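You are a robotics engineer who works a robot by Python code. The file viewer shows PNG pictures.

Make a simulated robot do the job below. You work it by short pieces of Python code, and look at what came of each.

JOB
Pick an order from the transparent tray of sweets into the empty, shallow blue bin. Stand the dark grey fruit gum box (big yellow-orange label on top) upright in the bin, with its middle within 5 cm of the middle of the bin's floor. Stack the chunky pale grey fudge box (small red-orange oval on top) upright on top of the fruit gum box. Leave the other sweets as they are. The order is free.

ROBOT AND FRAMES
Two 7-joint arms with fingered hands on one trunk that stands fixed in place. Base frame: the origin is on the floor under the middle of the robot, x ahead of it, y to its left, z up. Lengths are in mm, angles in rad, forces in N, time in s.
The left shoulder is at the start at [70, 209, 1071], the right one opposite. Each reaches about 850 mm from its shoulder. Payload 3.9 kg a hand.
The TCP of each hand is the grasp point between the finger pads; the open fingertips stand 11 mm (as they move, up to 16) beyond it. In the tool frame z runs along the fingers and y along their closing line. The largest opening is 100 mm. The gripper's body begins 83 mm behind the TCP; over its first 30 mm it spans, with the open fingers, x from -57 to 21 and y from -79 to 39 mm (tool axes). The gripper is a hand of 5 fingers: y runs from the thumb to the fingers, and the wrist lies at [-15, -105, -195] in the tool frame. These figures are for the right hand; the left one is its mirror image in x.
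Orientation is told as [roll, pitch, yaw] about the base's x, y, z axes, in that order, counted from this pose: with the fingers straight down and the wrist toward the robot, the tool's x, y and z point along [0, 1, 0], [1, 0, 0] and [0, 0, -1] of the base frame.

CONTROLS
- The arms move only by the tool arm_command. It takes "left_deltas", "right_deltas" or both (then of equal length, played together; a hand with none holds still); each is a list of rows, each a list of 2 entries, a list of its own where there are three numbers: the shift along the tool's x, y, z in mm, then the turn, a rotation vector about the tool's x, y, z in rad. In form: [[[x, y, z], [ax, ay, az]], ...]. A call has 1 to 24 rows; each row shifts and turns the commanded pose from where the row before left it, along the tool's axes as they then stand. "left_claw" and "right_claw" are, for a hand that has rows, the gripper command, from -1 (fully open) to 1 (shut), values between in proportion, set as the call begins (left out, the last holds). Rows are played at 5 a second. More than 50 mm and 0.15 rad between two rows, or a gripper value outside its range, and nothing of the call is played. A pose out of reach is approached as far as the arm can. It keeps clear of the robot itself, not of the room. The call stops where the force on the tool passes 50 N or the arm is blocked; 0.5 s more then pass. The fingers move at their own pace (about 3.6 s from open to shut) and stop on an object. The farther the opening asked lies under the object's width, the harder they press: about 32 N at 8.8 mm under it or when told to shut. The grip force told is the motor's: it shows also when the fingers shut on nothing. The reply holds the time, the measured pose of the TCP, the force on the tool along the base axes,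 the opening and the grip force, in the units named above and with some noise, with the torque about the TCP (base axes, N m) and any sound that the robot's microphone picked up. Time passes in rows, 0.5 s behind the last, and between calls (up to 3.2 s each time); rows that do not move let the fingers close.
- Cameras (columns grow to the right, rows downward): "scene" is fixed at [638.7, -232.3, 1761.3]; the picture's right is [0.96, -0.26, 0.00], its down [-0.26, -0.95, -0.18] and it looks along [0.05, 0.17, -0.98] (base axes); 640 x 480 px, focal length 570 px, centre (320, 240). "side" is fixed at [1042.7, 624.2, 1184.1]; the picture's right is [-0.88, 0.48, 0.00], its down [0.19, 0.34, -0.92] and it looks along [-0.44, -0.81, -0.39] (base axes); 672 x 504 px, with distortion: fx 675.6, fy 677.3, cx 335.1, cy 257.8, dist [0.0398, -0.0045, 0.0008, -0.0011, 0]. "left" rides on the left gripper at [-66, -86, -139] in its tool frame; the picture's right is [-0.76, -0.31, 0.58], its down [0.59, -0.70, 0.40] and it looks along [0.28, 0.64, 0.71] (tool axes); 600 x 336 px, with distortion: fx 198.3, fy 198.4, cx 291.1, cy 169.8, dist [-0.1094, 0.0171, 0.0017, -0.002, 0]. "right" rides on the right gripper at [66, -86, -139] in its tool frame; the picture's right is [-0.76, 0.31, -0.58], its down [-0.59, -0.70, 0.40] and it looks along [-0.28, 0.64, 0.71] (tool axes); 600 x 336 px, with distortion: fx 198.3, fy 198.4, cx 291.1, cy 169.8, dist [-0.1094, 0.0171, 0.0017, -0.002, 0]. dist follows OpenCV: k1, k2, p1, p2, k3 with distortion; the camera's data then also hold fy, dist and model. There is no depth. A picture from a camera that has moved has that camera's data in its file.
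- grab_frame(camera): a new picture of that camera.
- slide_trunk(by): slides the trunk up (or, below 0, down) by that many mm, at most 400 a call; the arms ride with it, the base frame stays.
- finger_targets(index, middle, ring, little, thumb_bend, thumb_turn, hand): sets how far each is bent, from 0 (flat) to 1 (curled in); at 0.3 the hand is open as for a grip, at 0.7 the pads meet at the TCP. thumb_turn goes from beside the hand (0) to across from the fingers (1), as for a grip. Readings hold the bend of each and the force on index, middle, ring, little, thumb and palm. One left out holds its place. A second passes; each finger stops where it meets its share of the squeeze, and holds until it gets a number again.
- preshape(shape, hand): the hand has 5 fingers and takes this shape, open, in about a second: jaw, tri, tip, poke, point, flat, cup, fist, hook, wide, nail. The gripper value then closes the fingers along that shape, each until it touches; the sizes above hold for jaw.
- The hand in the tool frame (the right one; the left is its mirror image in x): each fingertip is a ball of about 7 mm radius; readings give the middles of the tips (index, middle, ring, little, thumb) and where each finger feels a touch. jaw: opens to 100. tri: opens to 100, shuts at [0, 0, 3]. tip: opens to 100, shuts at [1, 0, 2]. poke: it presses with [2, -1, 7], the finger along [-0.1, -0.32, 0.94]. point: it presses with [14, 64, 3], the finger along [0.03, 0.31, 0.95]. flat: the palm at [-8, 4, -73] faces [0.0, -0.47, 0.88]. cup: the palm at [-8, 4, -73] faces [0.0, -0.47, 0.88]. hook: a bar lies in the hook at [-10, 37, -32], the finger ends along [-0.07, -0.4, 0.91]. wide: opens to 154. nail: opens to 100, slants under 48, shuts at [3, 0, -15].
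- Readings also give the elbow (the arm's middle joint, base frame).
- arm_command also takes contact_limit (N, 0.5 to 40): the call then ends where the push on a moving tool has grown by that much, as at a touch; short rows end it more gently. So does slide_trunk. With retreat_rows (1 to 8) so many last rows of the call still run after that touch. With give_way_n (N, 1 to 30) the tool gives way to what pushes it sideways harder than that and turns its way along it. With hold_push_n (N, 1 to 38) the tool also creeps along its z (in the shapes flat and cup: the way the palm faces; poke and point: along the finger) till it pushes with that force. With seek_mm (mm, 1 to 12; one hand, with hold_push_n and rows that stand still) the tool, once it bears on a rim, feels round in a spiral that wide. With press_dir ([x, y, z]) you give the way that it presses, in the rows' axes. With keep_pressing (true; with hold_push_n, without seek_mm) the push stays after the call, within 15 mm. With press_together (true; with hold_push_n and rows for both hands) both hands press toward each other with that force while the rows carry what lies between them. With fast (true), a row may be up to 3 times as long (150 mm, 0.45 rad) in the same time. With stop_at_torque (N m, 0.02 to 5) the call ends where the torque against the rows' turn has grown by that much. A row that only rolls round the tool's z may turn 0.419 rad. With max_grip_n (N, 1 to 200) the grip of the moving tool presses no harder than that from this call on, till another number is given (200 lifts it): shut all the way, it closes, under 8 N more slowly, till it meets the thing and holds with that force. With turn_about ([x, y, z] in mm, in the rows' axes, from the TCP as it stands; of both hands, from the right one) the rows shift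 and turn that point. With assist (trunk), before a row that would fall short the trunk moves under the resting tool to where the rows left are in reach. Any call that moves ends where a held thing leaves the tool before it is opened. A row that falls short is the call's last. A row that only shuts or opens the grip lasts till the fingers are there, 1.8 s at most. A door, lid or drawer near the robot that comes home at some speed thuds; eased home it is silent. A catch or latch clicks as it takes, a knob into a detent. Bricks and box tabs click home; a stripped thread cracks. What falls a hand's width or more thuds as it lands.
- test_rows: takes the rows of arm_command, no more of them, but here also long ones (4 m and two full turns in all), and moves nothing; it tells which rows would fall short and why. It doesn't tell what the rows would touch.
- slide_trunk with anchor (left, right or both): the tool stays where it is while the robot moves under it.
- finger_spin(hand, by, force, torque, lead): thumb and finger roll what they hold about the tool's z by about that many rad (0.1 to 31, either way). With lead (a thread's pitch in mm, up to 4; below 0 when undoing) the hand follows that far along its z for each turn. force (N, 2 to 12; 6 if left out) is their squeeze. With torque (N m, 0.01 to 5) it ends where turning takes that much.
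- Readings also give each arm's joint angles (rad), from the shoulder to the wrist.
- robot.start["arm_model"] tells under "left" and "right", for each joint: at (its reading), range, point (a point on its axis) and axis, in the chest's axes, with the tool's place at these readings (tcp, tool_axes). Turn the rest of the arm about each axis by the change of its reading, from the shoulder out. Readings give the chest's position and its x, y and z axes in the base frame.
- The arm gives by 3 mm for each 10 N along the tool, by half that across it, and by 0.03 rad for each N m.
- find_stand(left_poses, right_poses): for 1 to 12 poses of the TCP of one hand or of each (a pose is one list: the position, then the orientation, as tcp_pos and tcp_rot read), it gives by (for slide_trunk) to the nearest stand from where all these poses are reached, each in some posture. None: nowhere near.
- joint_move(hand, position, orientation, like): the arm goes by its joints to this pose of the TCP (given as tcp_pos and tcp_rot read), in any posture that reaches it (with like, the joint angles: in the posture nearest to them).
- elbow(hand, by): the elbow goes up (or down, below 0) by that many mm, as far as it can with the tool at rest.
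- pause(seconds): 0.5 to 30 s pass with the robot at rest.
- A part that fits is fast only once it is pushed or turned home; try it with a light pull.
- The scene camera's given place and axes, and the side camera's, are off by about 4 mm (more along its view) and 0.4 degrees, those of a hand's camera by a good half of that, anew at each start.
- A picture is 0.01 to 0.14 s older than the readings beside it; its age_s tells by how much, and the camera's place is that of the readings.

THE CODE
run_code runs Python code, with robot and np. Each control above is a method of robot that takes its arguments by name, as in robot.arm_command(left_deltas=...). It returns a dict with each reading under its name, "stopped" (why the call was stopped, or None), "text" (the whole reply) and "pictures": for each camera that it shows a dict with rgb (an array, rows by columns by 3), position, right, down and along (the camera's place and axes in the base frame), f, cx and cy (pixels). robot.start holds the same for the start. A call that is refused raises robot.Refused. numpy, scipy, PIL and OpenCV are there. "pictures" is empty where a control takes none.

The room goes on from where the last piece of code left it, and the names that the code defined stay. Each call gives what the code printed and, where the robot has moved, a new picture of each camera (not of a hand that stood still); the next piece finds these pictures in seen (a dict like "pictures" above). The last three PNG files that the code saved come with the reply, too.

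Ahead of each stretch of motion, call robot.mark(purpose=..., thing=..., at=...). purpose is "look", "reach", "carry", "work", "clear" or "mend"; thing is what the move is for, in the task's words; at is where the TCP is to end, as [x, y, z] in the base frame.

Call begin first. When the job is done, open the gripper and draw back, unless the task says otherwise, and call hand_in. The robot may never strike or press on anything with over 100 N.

Request:
begin()

```text
The code runs in /workdir/runs/start0.
time: 0.0
left_tcp_pos: [556.7, 220.9, 980.9]
left_tcp_rot: [0.0, 0.0, 0.0]
left_contact_force: [0.1, 0.1, -0.1]
left_torque: [-0.02, 0.01, 0.01]
left_opening: 99.9
left_grip_force: 0.0
left_shape: jaw
left_bend: [0.3, 0.3, 0.3, 0.3, 0.3, 0.98]
left_finger forces: [0.1, 0.0, 0.0, 0.0, 0.0, 0.0]
left_fingertips: [[-6.0, 54.9, 0.0], [10.6, 57.0, 3.8], [28.3, 57.5, 0.0], [43.0, 53.3, -20.8], [0.3, -57.7, 2.9]]
left_joint angles: [2.929, 0.066, -0.04, 1.97, 0.049, -0.36, 0.056]
left_elbow: [161.6, 229.7, 1348.0]
right_tcp_pos: [555.9, -220.3, 981.1]
right_tcp_rot: [-0.001, 0.0, -0.001]
right_contact_force: [-0.8, 0.8, -0.2]
right_torque: [0.06, 0.01, -0.04]
right_opening: 100.0
right_grip_force: 0.0
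right_shape: jaw
right_bend: [0.3, 0.3, 0.3, 0.3, 0.3, 0.98]
right_finger forces: [0.0, 0.0, 0.0, 0.0, 0.1, 0.1]
right_fingertips: [[5.9, 55.2, -0.3], [-11.3, 56.9, 4.4], [-28.2, 56.5, 0.4], [-43.3, 52.8, -20.4], [-0.5, -57.0, 2.8]]
right_joint angles: [2.915, -0.133, -0.147, 1.976, 0.696, -0.417, -0.449]
right_elbow: [163.1, -175.3, 1344.3]
trunk travel left (down, up): [-712.0, 128.0]
chest position: [-0.1, 0.3, 1071.4]
chest axes: [[1.0, 0.0, 0.0], [0.0, 1.0, 0.0], [0.0, 0.0, 1.0]]
at 0 s; pictures: scene, right, left, side
```

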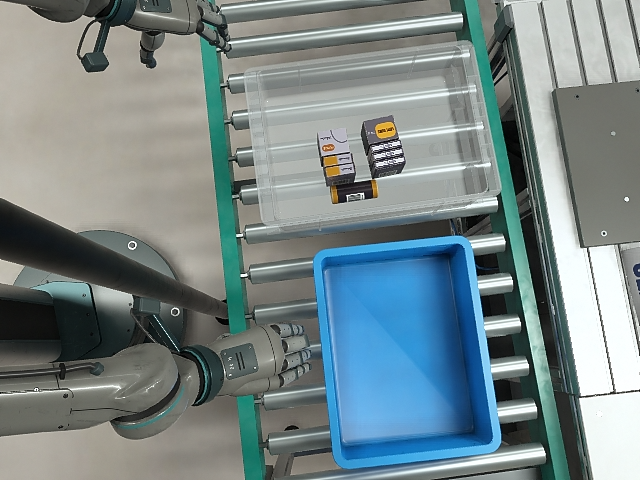

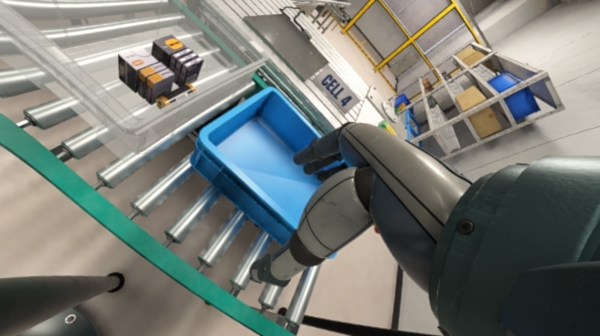

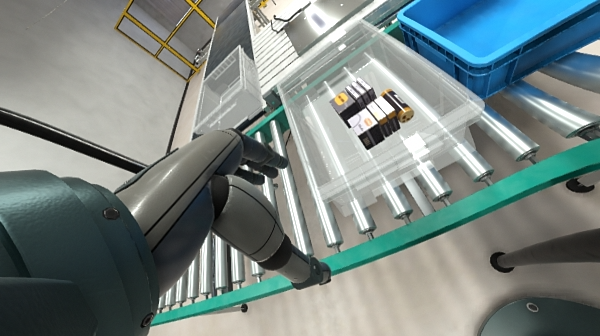

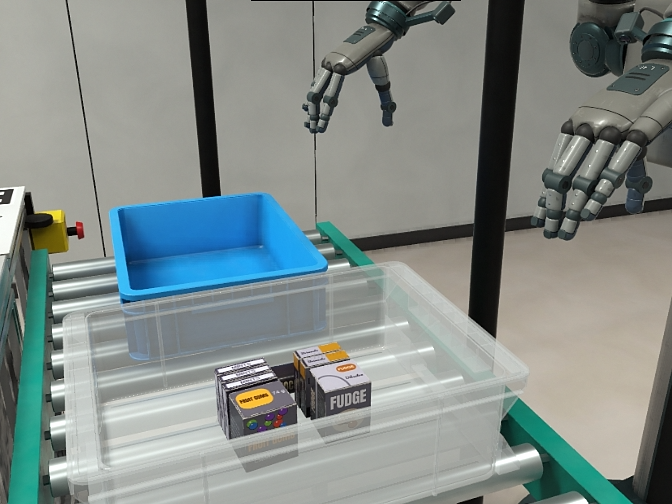

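```python
import cv2, json
from PIL import Image
S=robot.start
print(S.keys())
for k,p in S['pictures'].items():
    print(k,{a:(b if a!='rgb' else b.shape) for a,b in p.items()})
def crop(p,x0,y0,x1,y1,s,name,grid=True):
    im=p['rgb'] if isinstance(p,dict) else p
    c=cv2.resize(np.ascontiguousarray(im[y0:y1,x0:x1]),None,fx=s,fy=s,interpolation=cv2.INTER_CUBIC)
    if grid:
        for x in range((x0+9)//10*10,x1,10):
            X=int((x-x0+0.5)*s); cv2.line(c,(X,0),(X,8),(255,0,0),1); cv2.putText(c,str(x),(X-12,20),0,0.35,(255,0,0),1)
        for y in range((y0+9)//10*10,y1,10):
            Y=int((y-y0+0.5)*s); cv2.line(c,(0,Y),(8,Y),(255,0,0),1); cv2.putText(c,str(y),(10,Y+4),0,0.35,(255,0,0),1)
    Image.fromarray(c).save(name)
    return c
crop(S['pictures']['scene'],305,105,420,215,9,'a.png')
crop(S['pictures']['side'],200,330,390,480,6,'b.png')
print(S['arm_model'])
```

```text
dict_keys(['stopped', 'text', 'time', 'left_tcp_pos', 'left_tcp_rot', 'left_contact_force', 'left_torque', 'left_opening', 'left_grip_force', 'left_shape', 'left_bend', 'left_finger forces', 'left_fingertips', 'left_joint angles', 'left_elbow', 'right_tcp_pos', 'right_tcp_rot', 'right_contact_force', 'right_torque', 'right_opening', 'right_grip_force', 'right_shape', 'right_bend', 'right_finger forces', 'right_fingertips', 'right_joint angles', 'right_elbow', 'trunk travel left (down, up)', 'chest position', 'chest axes', 'pictures', 'arm_model'])
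scene {'position': array([ 638.7, -232.3, 1761.3]), 'right': array([ 0.9646, -0.2636,  0.    ]), 'down': array([-0.2595, -0.9496, -0.1761]), 'along': array([ 0.0464,  0.1698, -0.9844]), 'f': 569.7, 'cx': 320.0, 'cy': 240.0, 'age_s': 0.103, 'rgb': (480, 640, 3)}
right {'position': array([ 470.1, -154.9, 1120.4]), 'right': array([ 0.3061, -0.7571,  0.5772]), 'down': array([-0.7035, -0.5883, -0.3986]), 'along': array([ 0.6414, -0.284 , -0.7127]), 'f': 198.3, 'cx': 291.1, 'cy': 169.8, 'fy': 198.4, 'dist': array([-0.1094,  0.0171,  0.0017, -0.002 ,  0.    ]), 'model': 'radial', 'age_s': 0.118, 'rgb': (336, 600, 3)}
left {'position': array([ 470.5,  154.8, 1119.4]), 'right': array([-0.3063, -0.7574, -0.5765]), 'down': array([-0.7032,  0.5884, -0.3993]), 'along': array([ 0.6416,  0.283 , -0.7128]), 'f': 198.3, 'cx': 291.1, 'cy': 169.8, 'fy': 198.4, 'dist': array([-0.1094,  0.0171,  0.0017, -0.002 ,  0.    ]), 'model': 'radial', 'age_s': 0.102, 'rgb': (336, 600, 3)}
side {'position': array([1042.7,  624.2, 1184.1]), 'right': array([-0.879 ,  0.4768,  0.    ]), 'down': array([ 0.1859,  0.3428, -0.9208]), 'along': array([-0.439 , -0.8094, -0.39  ]), 'f': 675.6, 'cx': 335.1, 'cy': 257.8, 'fy': 677.3, 'dist': array([ 0.0398, -0.0045,  0.0008, -0.0011,  0.    ]), 'model': 'radial', 'age_s': 0.09, 'rgb': (504, 672, 3)}
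{'left': {'at': [2.92884, 0.0658, -0.03962, 1.97013, 0.04887, -0.36006, 0.05498], 'range': [[-1.15192, 2.96706], [-0.40143, 2.56563], [-2.56563, 2.56563], [0.03491, 2.51327], [-2.86234, 2.86234], [-2.86234, 2.86234], [-3.00197, 3.00197]], 'point': [[70.0, 139.5, 0.0], [70.0, 208.7, 0.0], [88.2, 214.4, 84.3], [159.6, 228.9, 274.7], [264.8, 232.3, 236.8], [452.1, 234.8, 104.9], [485.2, 234.8, 61.0]], 'axis': [[0.0, -1.0, 0.0], [-0.9775, 0.0, 0.2111], [-0.2106, -0.0658, -0.9753], [-0.0527, 0.997, -0.0559], [-0.8175, -0.0109, 0.5759], [-0.3391, -0.8646, 0.3708], [-0.6019, 0.0001, 0.7986]], 'slides': [False, False, False, False, False, False, False], 'tcp': [557.3, 219.8, -90.0], 'tool_axes': [[0.0, 1.0, -0.0001], [1.0, 0.0, 0.0001], [0.0001, -0.0001, -1.0]]}, 'right': {'at': [2.9147, -0.13247, -0.14731, 1.97519, 0.69569, -0.41644, -0.44907], 'range': [[-1.15192, 2.96706], [-0.40143, 2.56563], [-2.56563, 2.56563], [0.03491, 2.51327], [-2.86234, 2.86234], [-2.86234, 2.86234], [-3.00197, 3.00197]], 'point': [[70.0, -139.5, 0.0], [70.0, -208.7, 0.0], [89.3, -197.3, 83.5], [163.0, -175.0, 272.2], [266.9, -193.1, 235.1], [450.6, -235.7, 105.1], [483.7, -235.7, 61.2]], 'axis': [[0.0, -1.0, 0.0], [0.9744, 0.0, -0.225], [0.223, 0.1321, 0.9658], [0.1136, 0.9805, -0.1603], [0.8023, -0.1857, -0.5673], [0.0005, -0.7802, -0.6255], [0.6017, -0.0003, -0.7987]], 'slides': [False, False, False, False, False, False, False], 'tcp': [555.8, -220.7, -89.9], 'tool_axes': [[0.0002, 1.0, -0.0002], [1.0, -0.0002, -0.0002], [-0.0002, -0.0002, -1.0]]}}
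at 0 s; pictures: a.png, b.png
```

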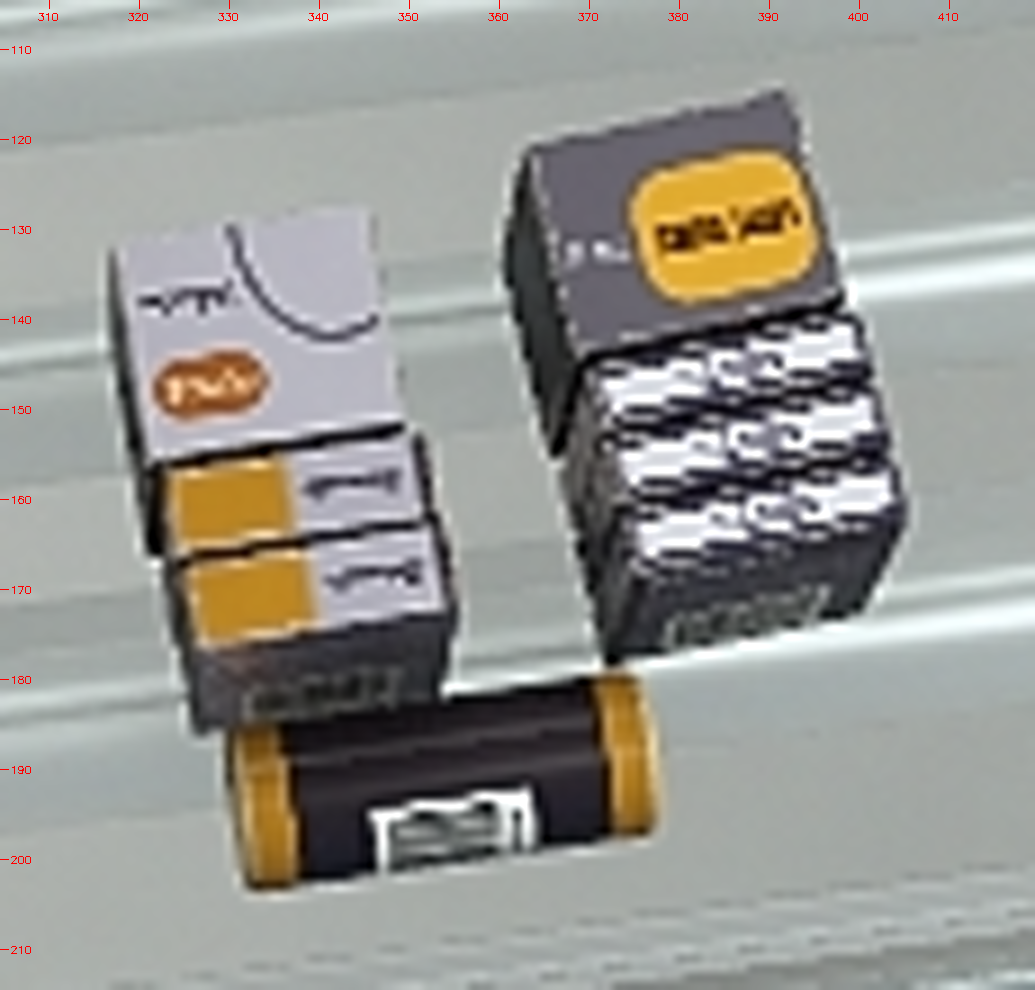

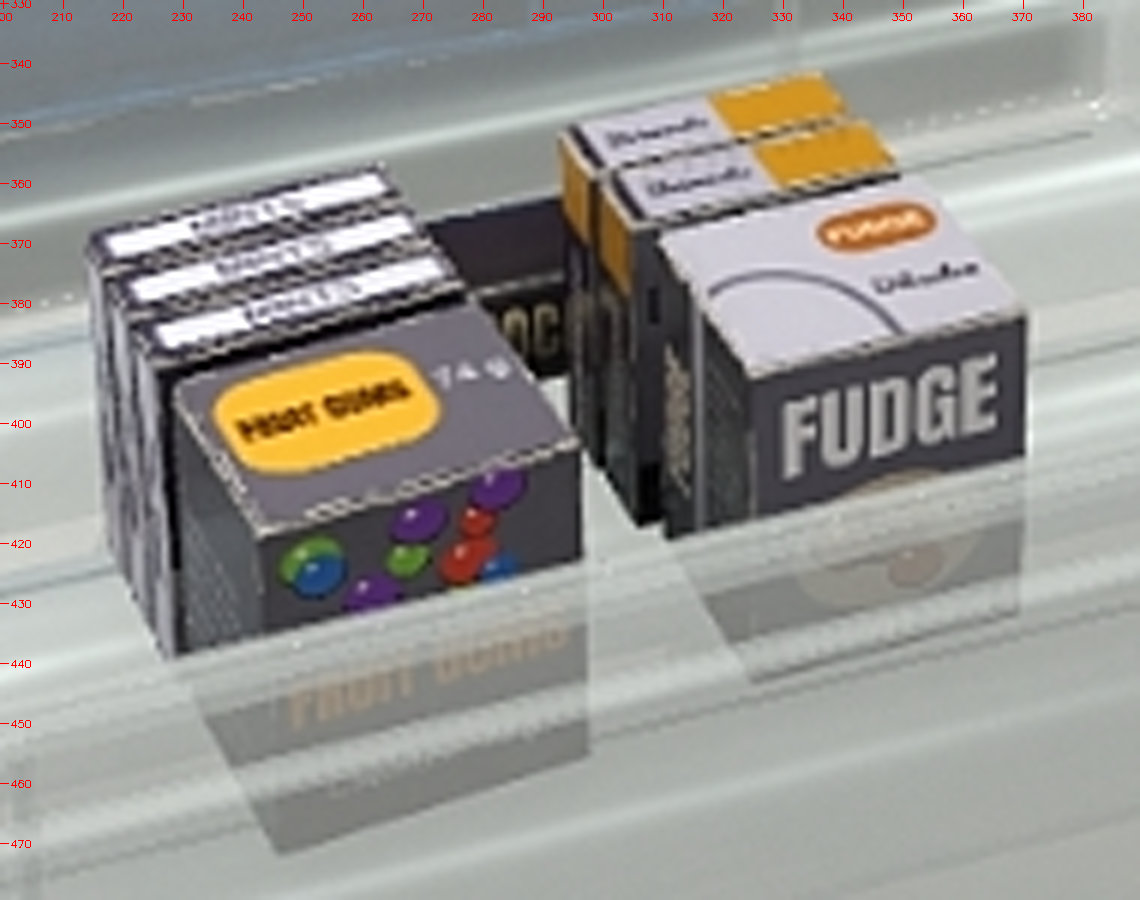

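```python
P=S['pictures']
def K(p): return np.array([[p['f'],0,p['cx']],[0,p.get('fy',p['f']),p['cy']],[0,0,1.]])
def Rc(p): return np.array([p['right'],p['down'],p['along']])
def ray(p,u,v):
    d=p.get('dist',None)
    if d is None: x=(u-p['cx'])/p['f']; y=(v-p['cy'])/p['f']
    else:
        x,y=cv2.undistortPointsIter(np.array([[[u,v]]],float),K(p),np.array(d),None,None,(3,100,1e-9))[0,0]
    r=Rc(p).T@np.array([x,y,1.]); return np.array(p['position'],float),r/np.linalg.norm(r)
def proj(p,X):
    X=np.atleast_2d(np.array(X,float)); c=(X-p['position'])@Rc(p).T
    d=p.get('dist',np.zeros(5))
    return cv2.projectPoints(c,np.zeros(3),np.zeros(3),K(p),np.array(d,float))[0][:,0]
def tri(*rs):
    A=np.zeros((3,3));b=np.zeros(3)
    for o,d in rs:
        M=np.eye(3)-np.outer(d,d);A+=M;b+=M@o
    X=np.linalg.solve(A,b)
    return X,[round(float(np.linalg.norm(np.cross(X-o,d))),1) for o,d in rs]
def onz(p,u,v,z):
    o,d=ray(p,u,v); return o+d*(z-o[2])/d[2]
np.set_printoptions(precision=1,suppress=True)
sc=lambda X,Y:(305+X/9-.5,105+Y/9-.5)
sd=lambda X,Y:(200+X/6-.5,330+Y/6-.5)
pts={'F-+':((112,248),(1028,312)),'F++':((372,207),(752,378)),'F+-':((405,425),(662,233)),'F--':((146,464),(928,176)),
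'G-+':((528,150),(580,442)),'G++':((787,88),(260,535)),'G+-':((843,297),(175,382)),'G--':((585,358),(478,300))}
C={}
for k,(a,b) in pts.items():
    X,e=tri(ray(P['scene'],*sc(*a)),ray(P['side'],*sd(*b)));C[k]=X;print(k,X,e,proj(P['left'],X),proj(P['right'],X))
for k,b in {'G++':(280,855),'G-+':(590,755),'F++':(755,685),'F-+':(1020,612)}.items():
    print(k,tri(ray(P['side'],*sd(*b)),(C[k],np.array([0,0,1.]))))
crop(P['left'],315,65,425,160,9,'a.png')
crop(P['right'],105,25,215,120,9,'b.png')
crop(P['side'],40,170,560,504,2,'c.png')
```

```text
F-+ [730.  123.8 797.4] [0.4, 0.4] [[356.3 133.5]] [[116.4  50.8]]
F++ [781.3 118.6 797.6] [1.0, 1.0] [[345.8 118. ]] [[140.7  43.8]]
F+- [775.2  73.2 798.6] [0.9, 0.9] [[364.6 105.5]] [[157.3  59. ]]
F-- [724.3  78.9 798.4] [0.7, 0.7] [[376.6 120.6]] [[134.3  67. ]]
G-+ [814.3 121.8 798. ] [1.0, 1.0] [[337.5 111. ]] [[151.9  38. ]]
G++ [868.1 120.4 798.1] [0.3, 0.3] [[327.7  99.5]] [[170.5  31.9]]
G+- [865.9  75.5 798.8] [0.6, 0.6] [[342.8  87.5]] [[186.   44.7]]
G-- [812.7  77.1 798.8] [1.3, 1.3] [[353.8  98.2]] [[168.9  51.5]]
G++ (array([867.8, 120.4, 736.1]), [0.2, 0.2])
G-+ (array([813.7, 122. , 735.8]), [0.7, 0.7])
F++ (array([780.7, 118.9, 735.5]), [0.6, 0.6])
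F-+ (array([729.9, 123.8, 735.5]), [0.1, 0.1])
at 0 s; pictures: a.png, b.png, c.png
```

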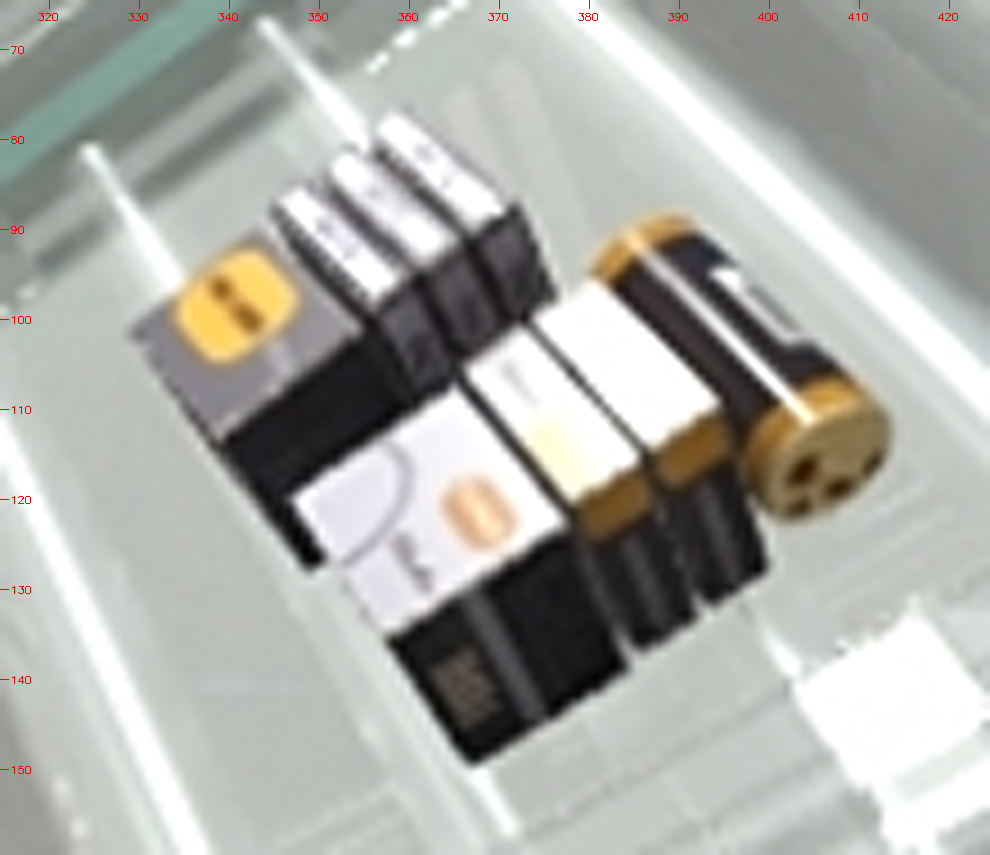

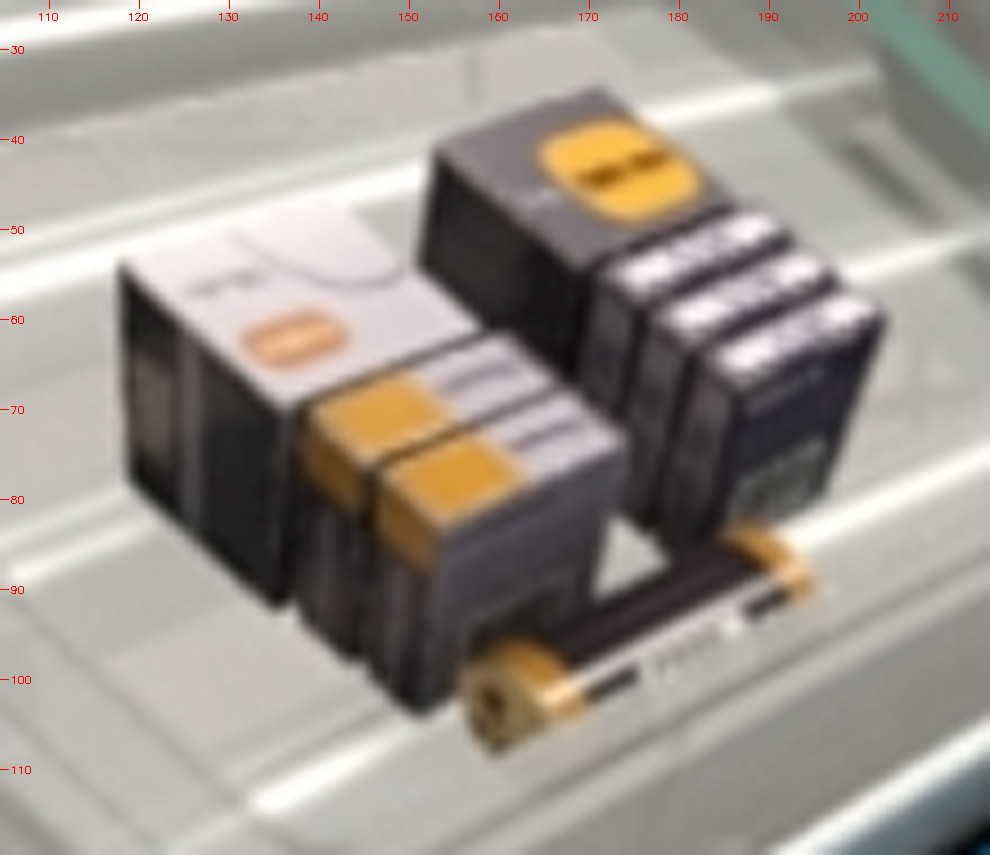

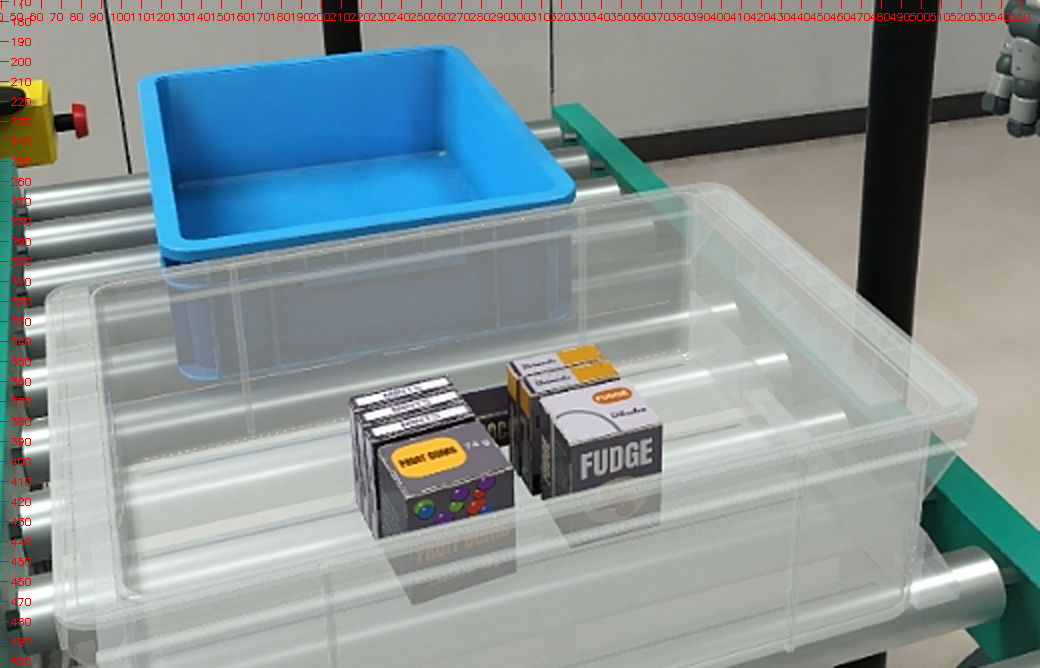

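```python
crop(P['scene'],300,225,515,480,4,'a.png')
crop(P['scene'],230,30,515,245,4,'b.png')
crop(P['side'],100,180,340,370,5,'c.png')
```

```text
at 0 s; pictures: a.png, b.png, c.png
```

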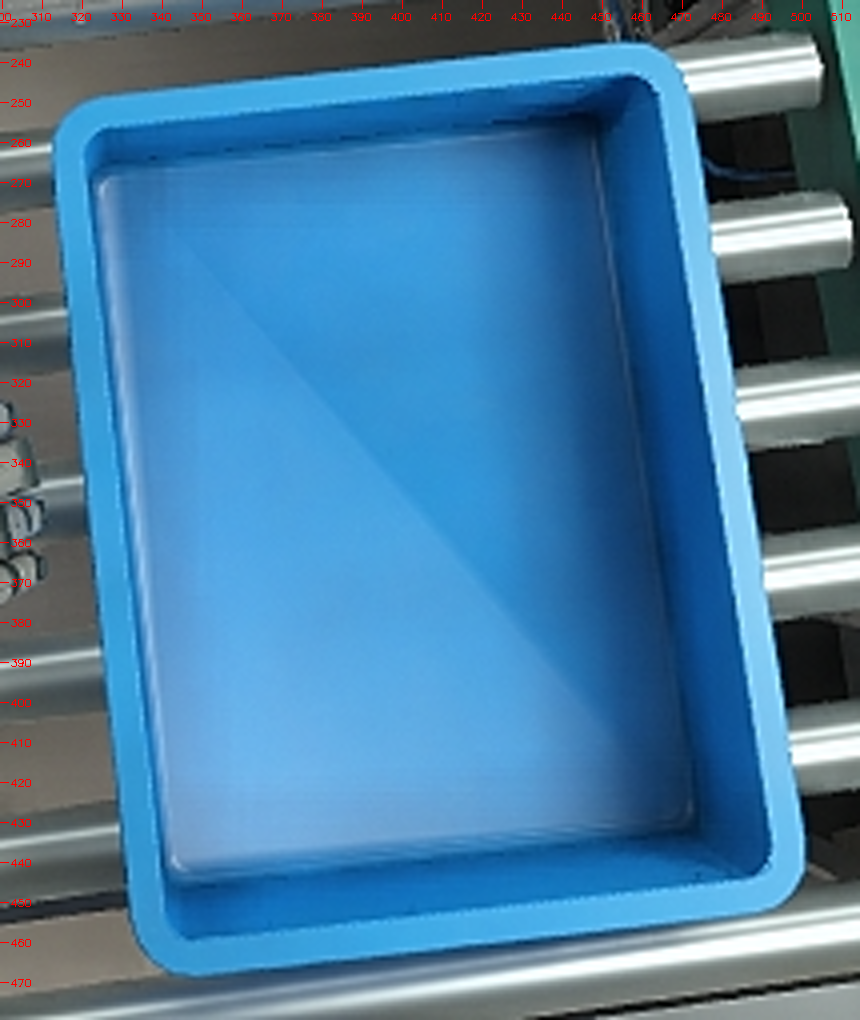

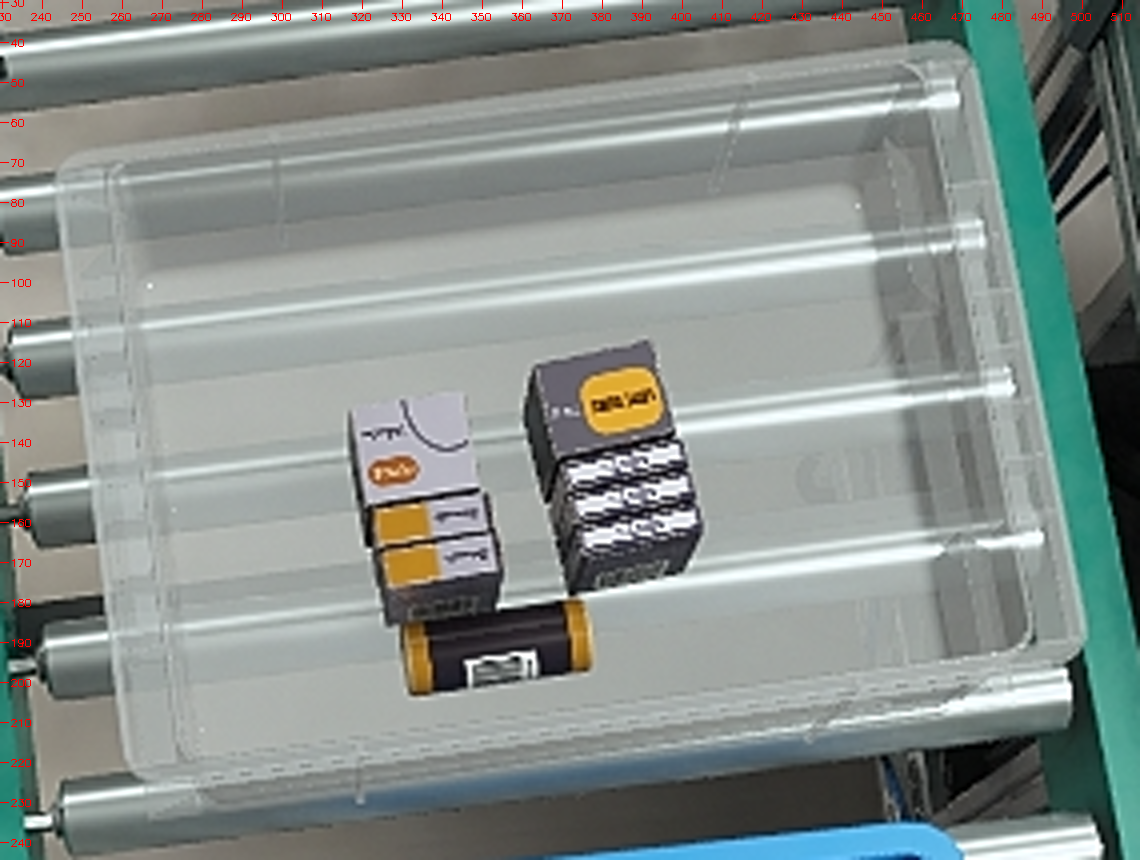

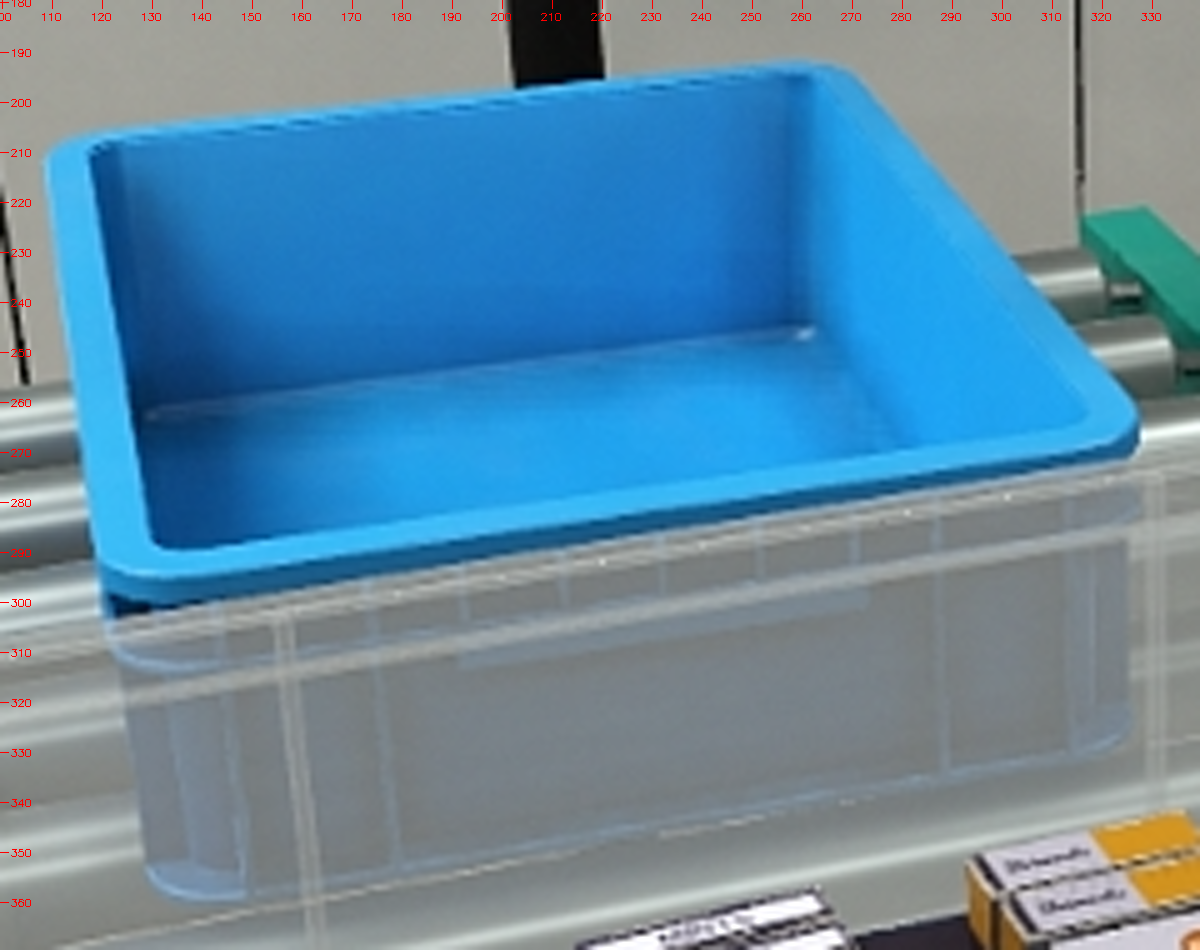

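```python
crop(P['side'],280,0,470,150,6,'d.png')
crop(P['side'],510,0,672,250,4,'e.png')
crop(P['scene'],130,280,330,420,6,'f.png')
```

```text
at 0 s; pictures: d.png, e.png, f.png
```

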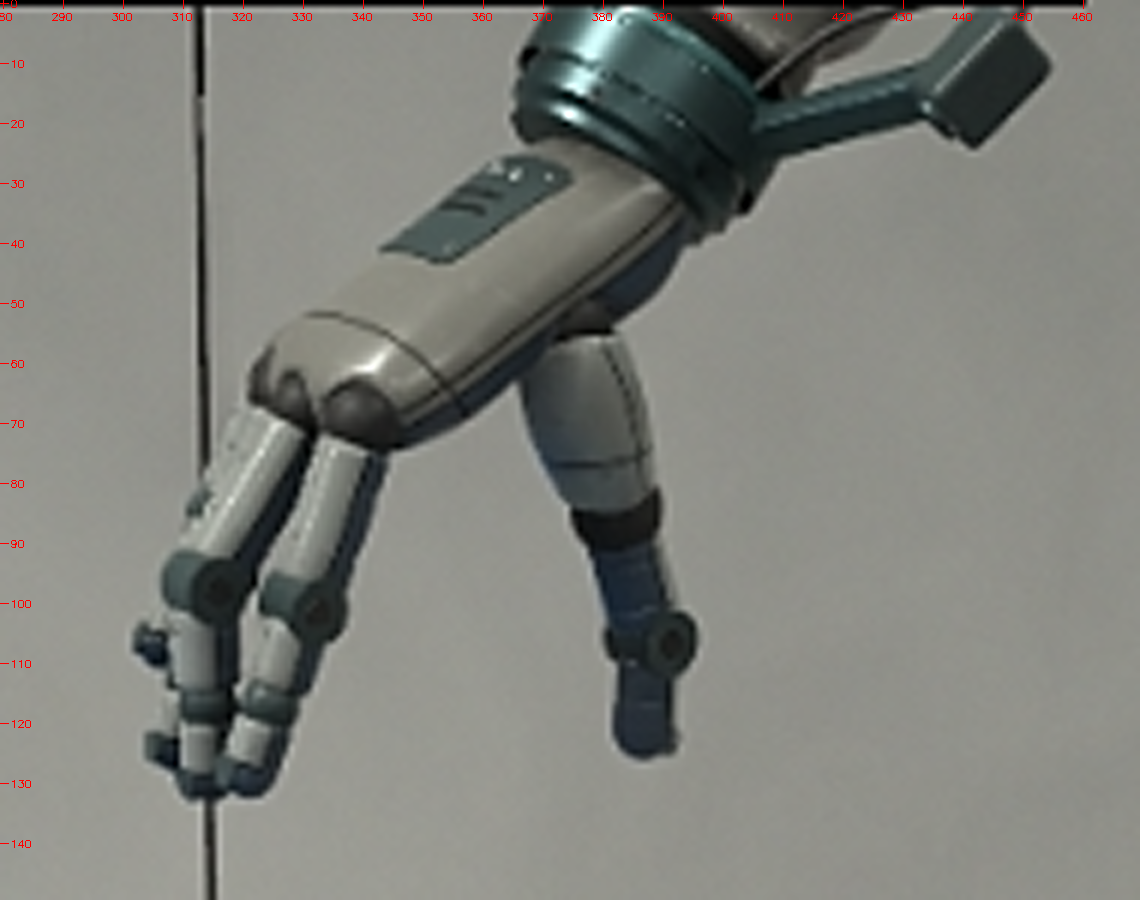

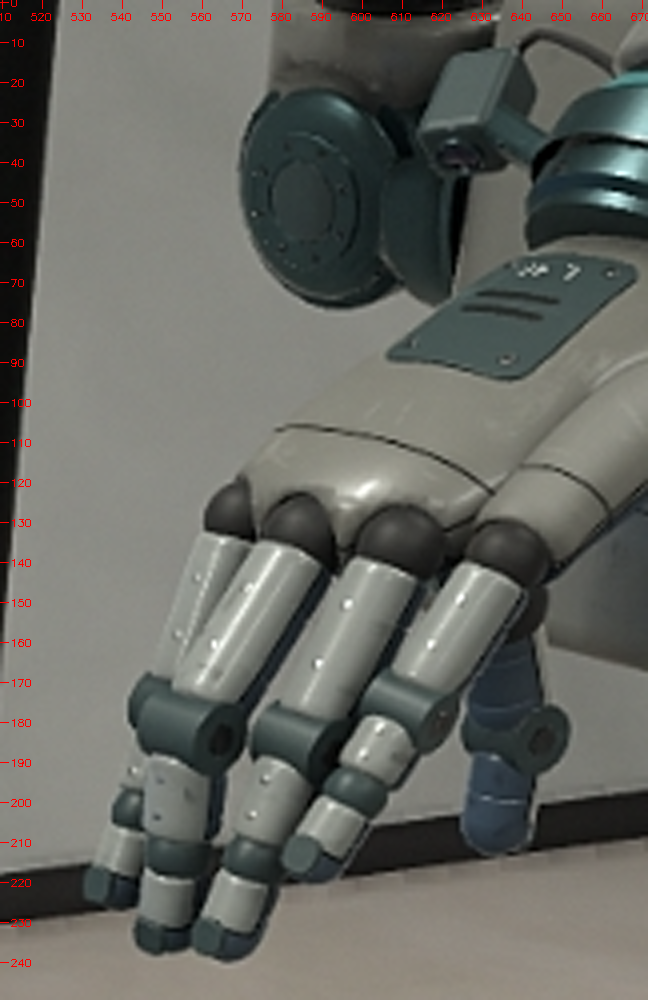

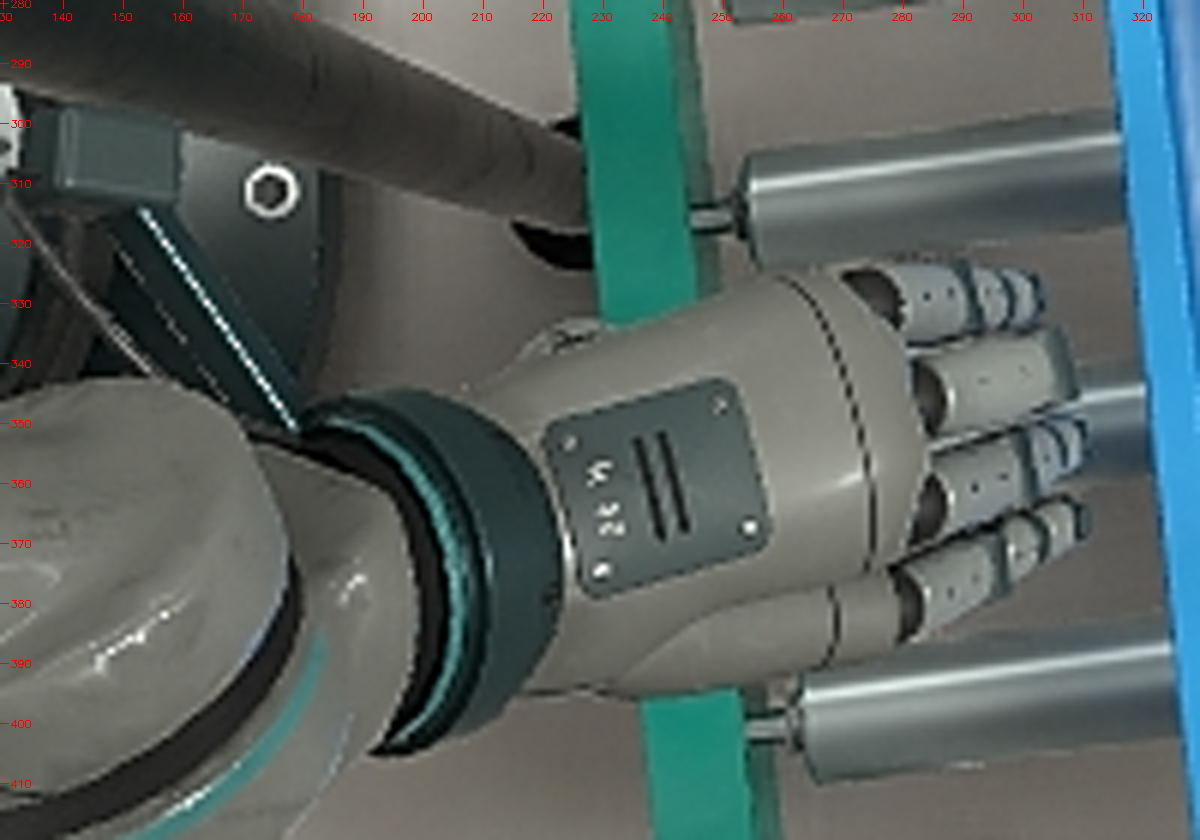

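```python
print('pole base scene',onz(P['scene'],226,311,0),'left',onz(P['left'],500,262,0),'right',onz(P['right'],116,283,0))
def azi(p,u,v):
    o,d=ray(p,u,v); return o[:2],d[:2]/np.linalg.norm(d[:2])
def x2(a,b):
    t=np.linalg.solve(np.array([a[1],-b[1]]).T,b[0]-a[0]); return a[0]+t[0]*a[1]
print(x2(azi(P['scene'],100,263),azi(P['side'],493,180)))
sa=lambda X,Y:(300+X/4-.5,225+Y/4-.5)
sb=lambda X,Y:(100+X/5-.5,180+Y/5-.5)
B={}
for k,(a,b) in {'in-+':((88,135),(1085,418)),'in++':((652,80),(155,545)),'in+-':((762,872),(92,148)),'in--':((172,935),(820,76)),'fl--':((175,876),(812,330)),'fl+-':((692,828),(142,413))}.items():
    B[k],e=tri(ray(P['scene'],*sa(*a)),ray(P['side'],*sb(*b)));print(k,B[k],e)
print('bin centre',np.mean([B[k] for k in B if k[:2]=='in'],0))
print('floor',[onz(P['scene'],*sa(*a),735) for a in [(95,172),(598,117),(697,830),(170,882)]])
st=lambda X,Y:(230+X/4-.5,30+Y/4-.5)
su=lambda X,Y:(40+X/2-.5,170+Y/2-.5)
for k,(a,b) in {'-+':((64,162),(972,402)),'--':((135,772),(722,184)),'+-':((1080,655),(50,290)),'++':((968,48),(68,622))}.items():
    print('tray',k,tri(ray(P['scene'],*st(*a)),ray(P['side'],*su(*b))))
Image.fromarray(cv2.resize(P['left']['rgb'],None,fx=2,fy=2,interpolation=cv2.INTER_CUBIC)).save('a.png')
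Image.fromarray(cv2.resize(P['right']['rgb'],None,fx=2,fy=2,interpolation=cv2.INTER_CUBIC)).save('b.png')
Image.fromarray(cv2.resize(P['scene']['rgb'],None,fx=2,fy=2,interpolation=cv2.INTER_CUBIC)).save('c.png')
```

```text
pole base scene [384.7 -66.1   0. ] left [390.5 -74.5   0. ] right [387.8 -89.1   0. ]
[411.8 -75. ]
in-+ [ 676.7 -102.1  832.2] [0.2, 0.2]
in++ [ 907.7 -141.4  831.9] [0.3, 0.3]
in+- [ 854.9 -451.7  830.3] [1.1, 1.1]
in-- [ 623.3 -412.1  831. ] [2.5, 2.5]
fl-- [ 630.9 -407.5  740.3] [1.2, 1.2]
fl+- [ 851.8 -447.9  738.8] [0.1, 0.1]
bin centre [ 765.6 -276.8  831.4]
floor [array([ 679.4, -105.7,  735. ]), array([ 907.1, -141.8,  735. ]), array([ 854.3, -450. ,  735. ]), array([ 629.2, -410.7,  735. ])]
tray -+ (array([637.6, 243.5, 850. ]), [1.5, 1.5])
tray -- (array([599.4, -22.1, 848.8]), [0.5, 0.5])
tray +- (array([989. , -77.1, 847. ]), [0.0, 0.0])
tray ++ (array([1024.7,  193.8,  848.5]), [2.8, 2.8])
at 0 s; pictures: a.png, b.png, c.png
```

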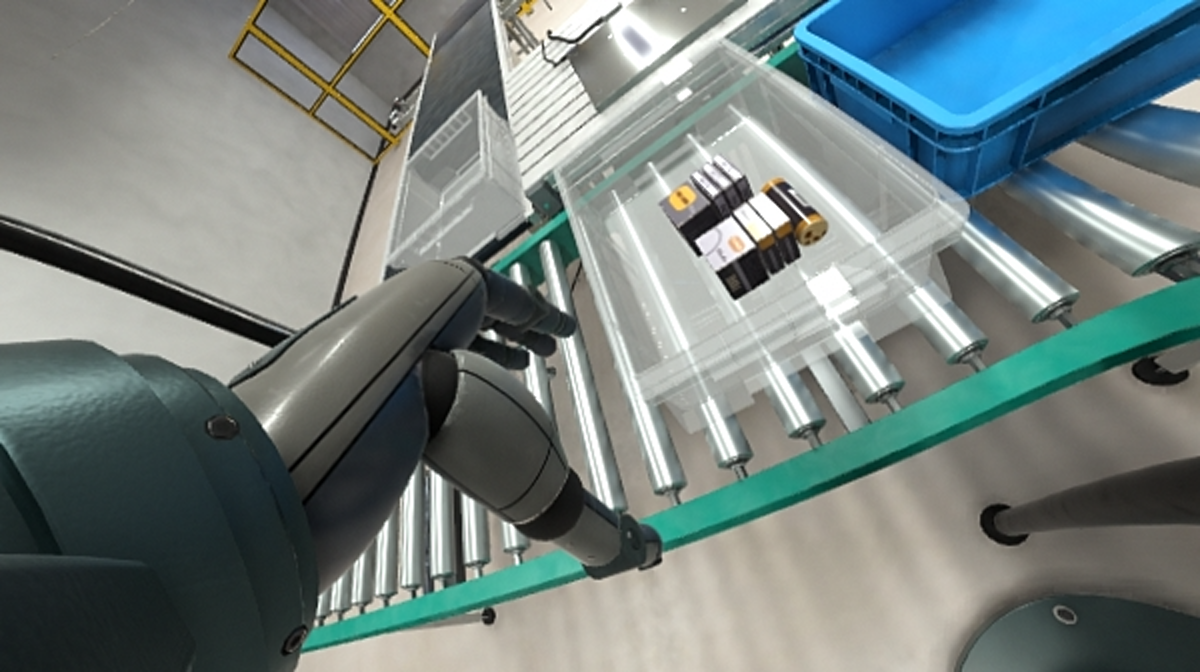

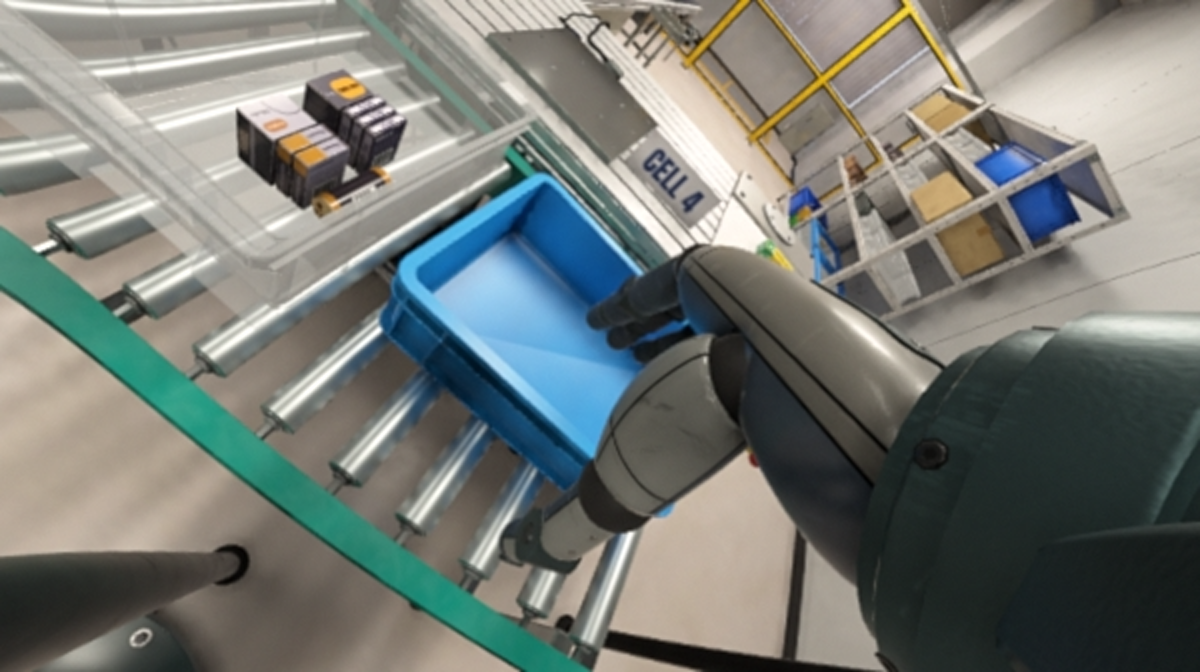

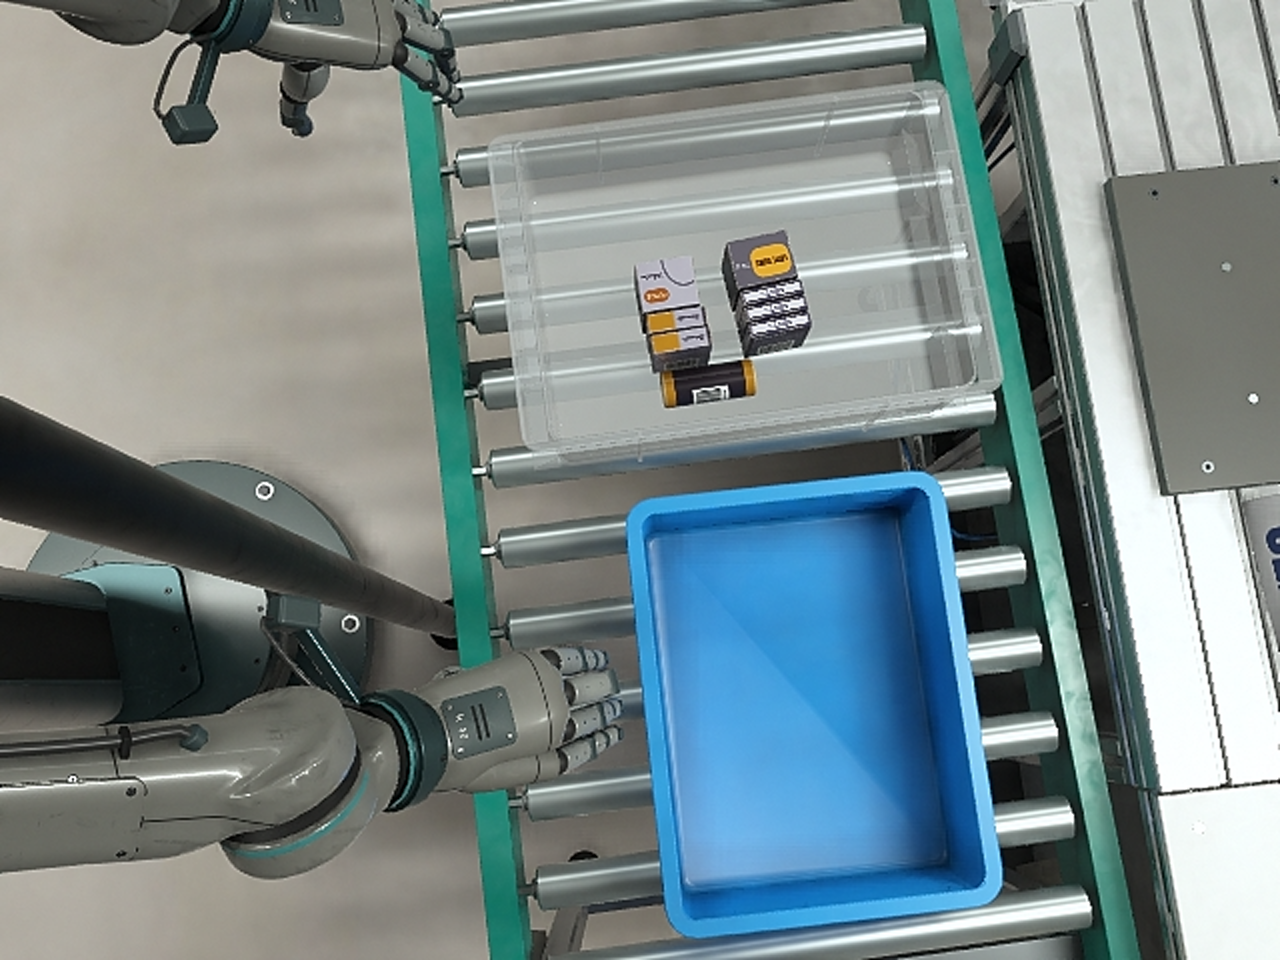

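```python
from scipy.spatial.transform import Rotation as Rot
R0=np.array([[0,1,0],[1,0,0],[0,0,-1.]]).T
def Rm(rpy): return Rot.from_euler('xyz',rpy).as_matrix()@R0
def rpy_of(R): return Rot.from_matrix(R@R0.T).as_euler('xyz')
D=np.pi/180
def avg(cam,n=6):
    fs=[robot.grab_frame(camera=cam)['pictures'][cam] for i in range(n)]
    p=dict(fs[-1]); p['rgb']=np.mean([f['rgb'] for f in fs],0).astype(np.uint8)
    for k in ['position','right','down','along']: p[k]=np.mean([f[k] for f in fs],0)
    return p
A={c:avg(c) for c in ['scene','side','left','right']}
crop(A['scene'],70,0,240,85,7,'a.png')
crop(A['left'],150,110,350,310,5,'b.png')
crop(A['right'],220,110,420,310,5,'c.png')
for roll in (0,-15,-25):
  for th in (0,8,12,14,16,18,20,25):
    r=robot.find_stand(left_poses=[[840,99,780,roll*D,-th*D,-2*D]])
    print(roll,th,r['text'][:150].replace('\n',' | '))
```

```text
0 0 by: None
0 8 by: None
0 12 by: None
0 14 by: None
0 16 by: None
0 18 by: None
0 20 by: None
0 25 by: None
-15 0 by: None
-15 8 by: None
-15 12 by: None
-15 14 by: None
-15 16 by: None
-15 18 by: None
-15 20 by: None
-15 25 by: None
-25 0 by: None
-25 8 by: None
-25 12 by: None
-25 14 by: None
-25 16 by: None
-25 18 by: None
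-25 20 by: None
-25 25 by: None
at 0 s; pictures: scene, side, a.png, b.png, c.png
```

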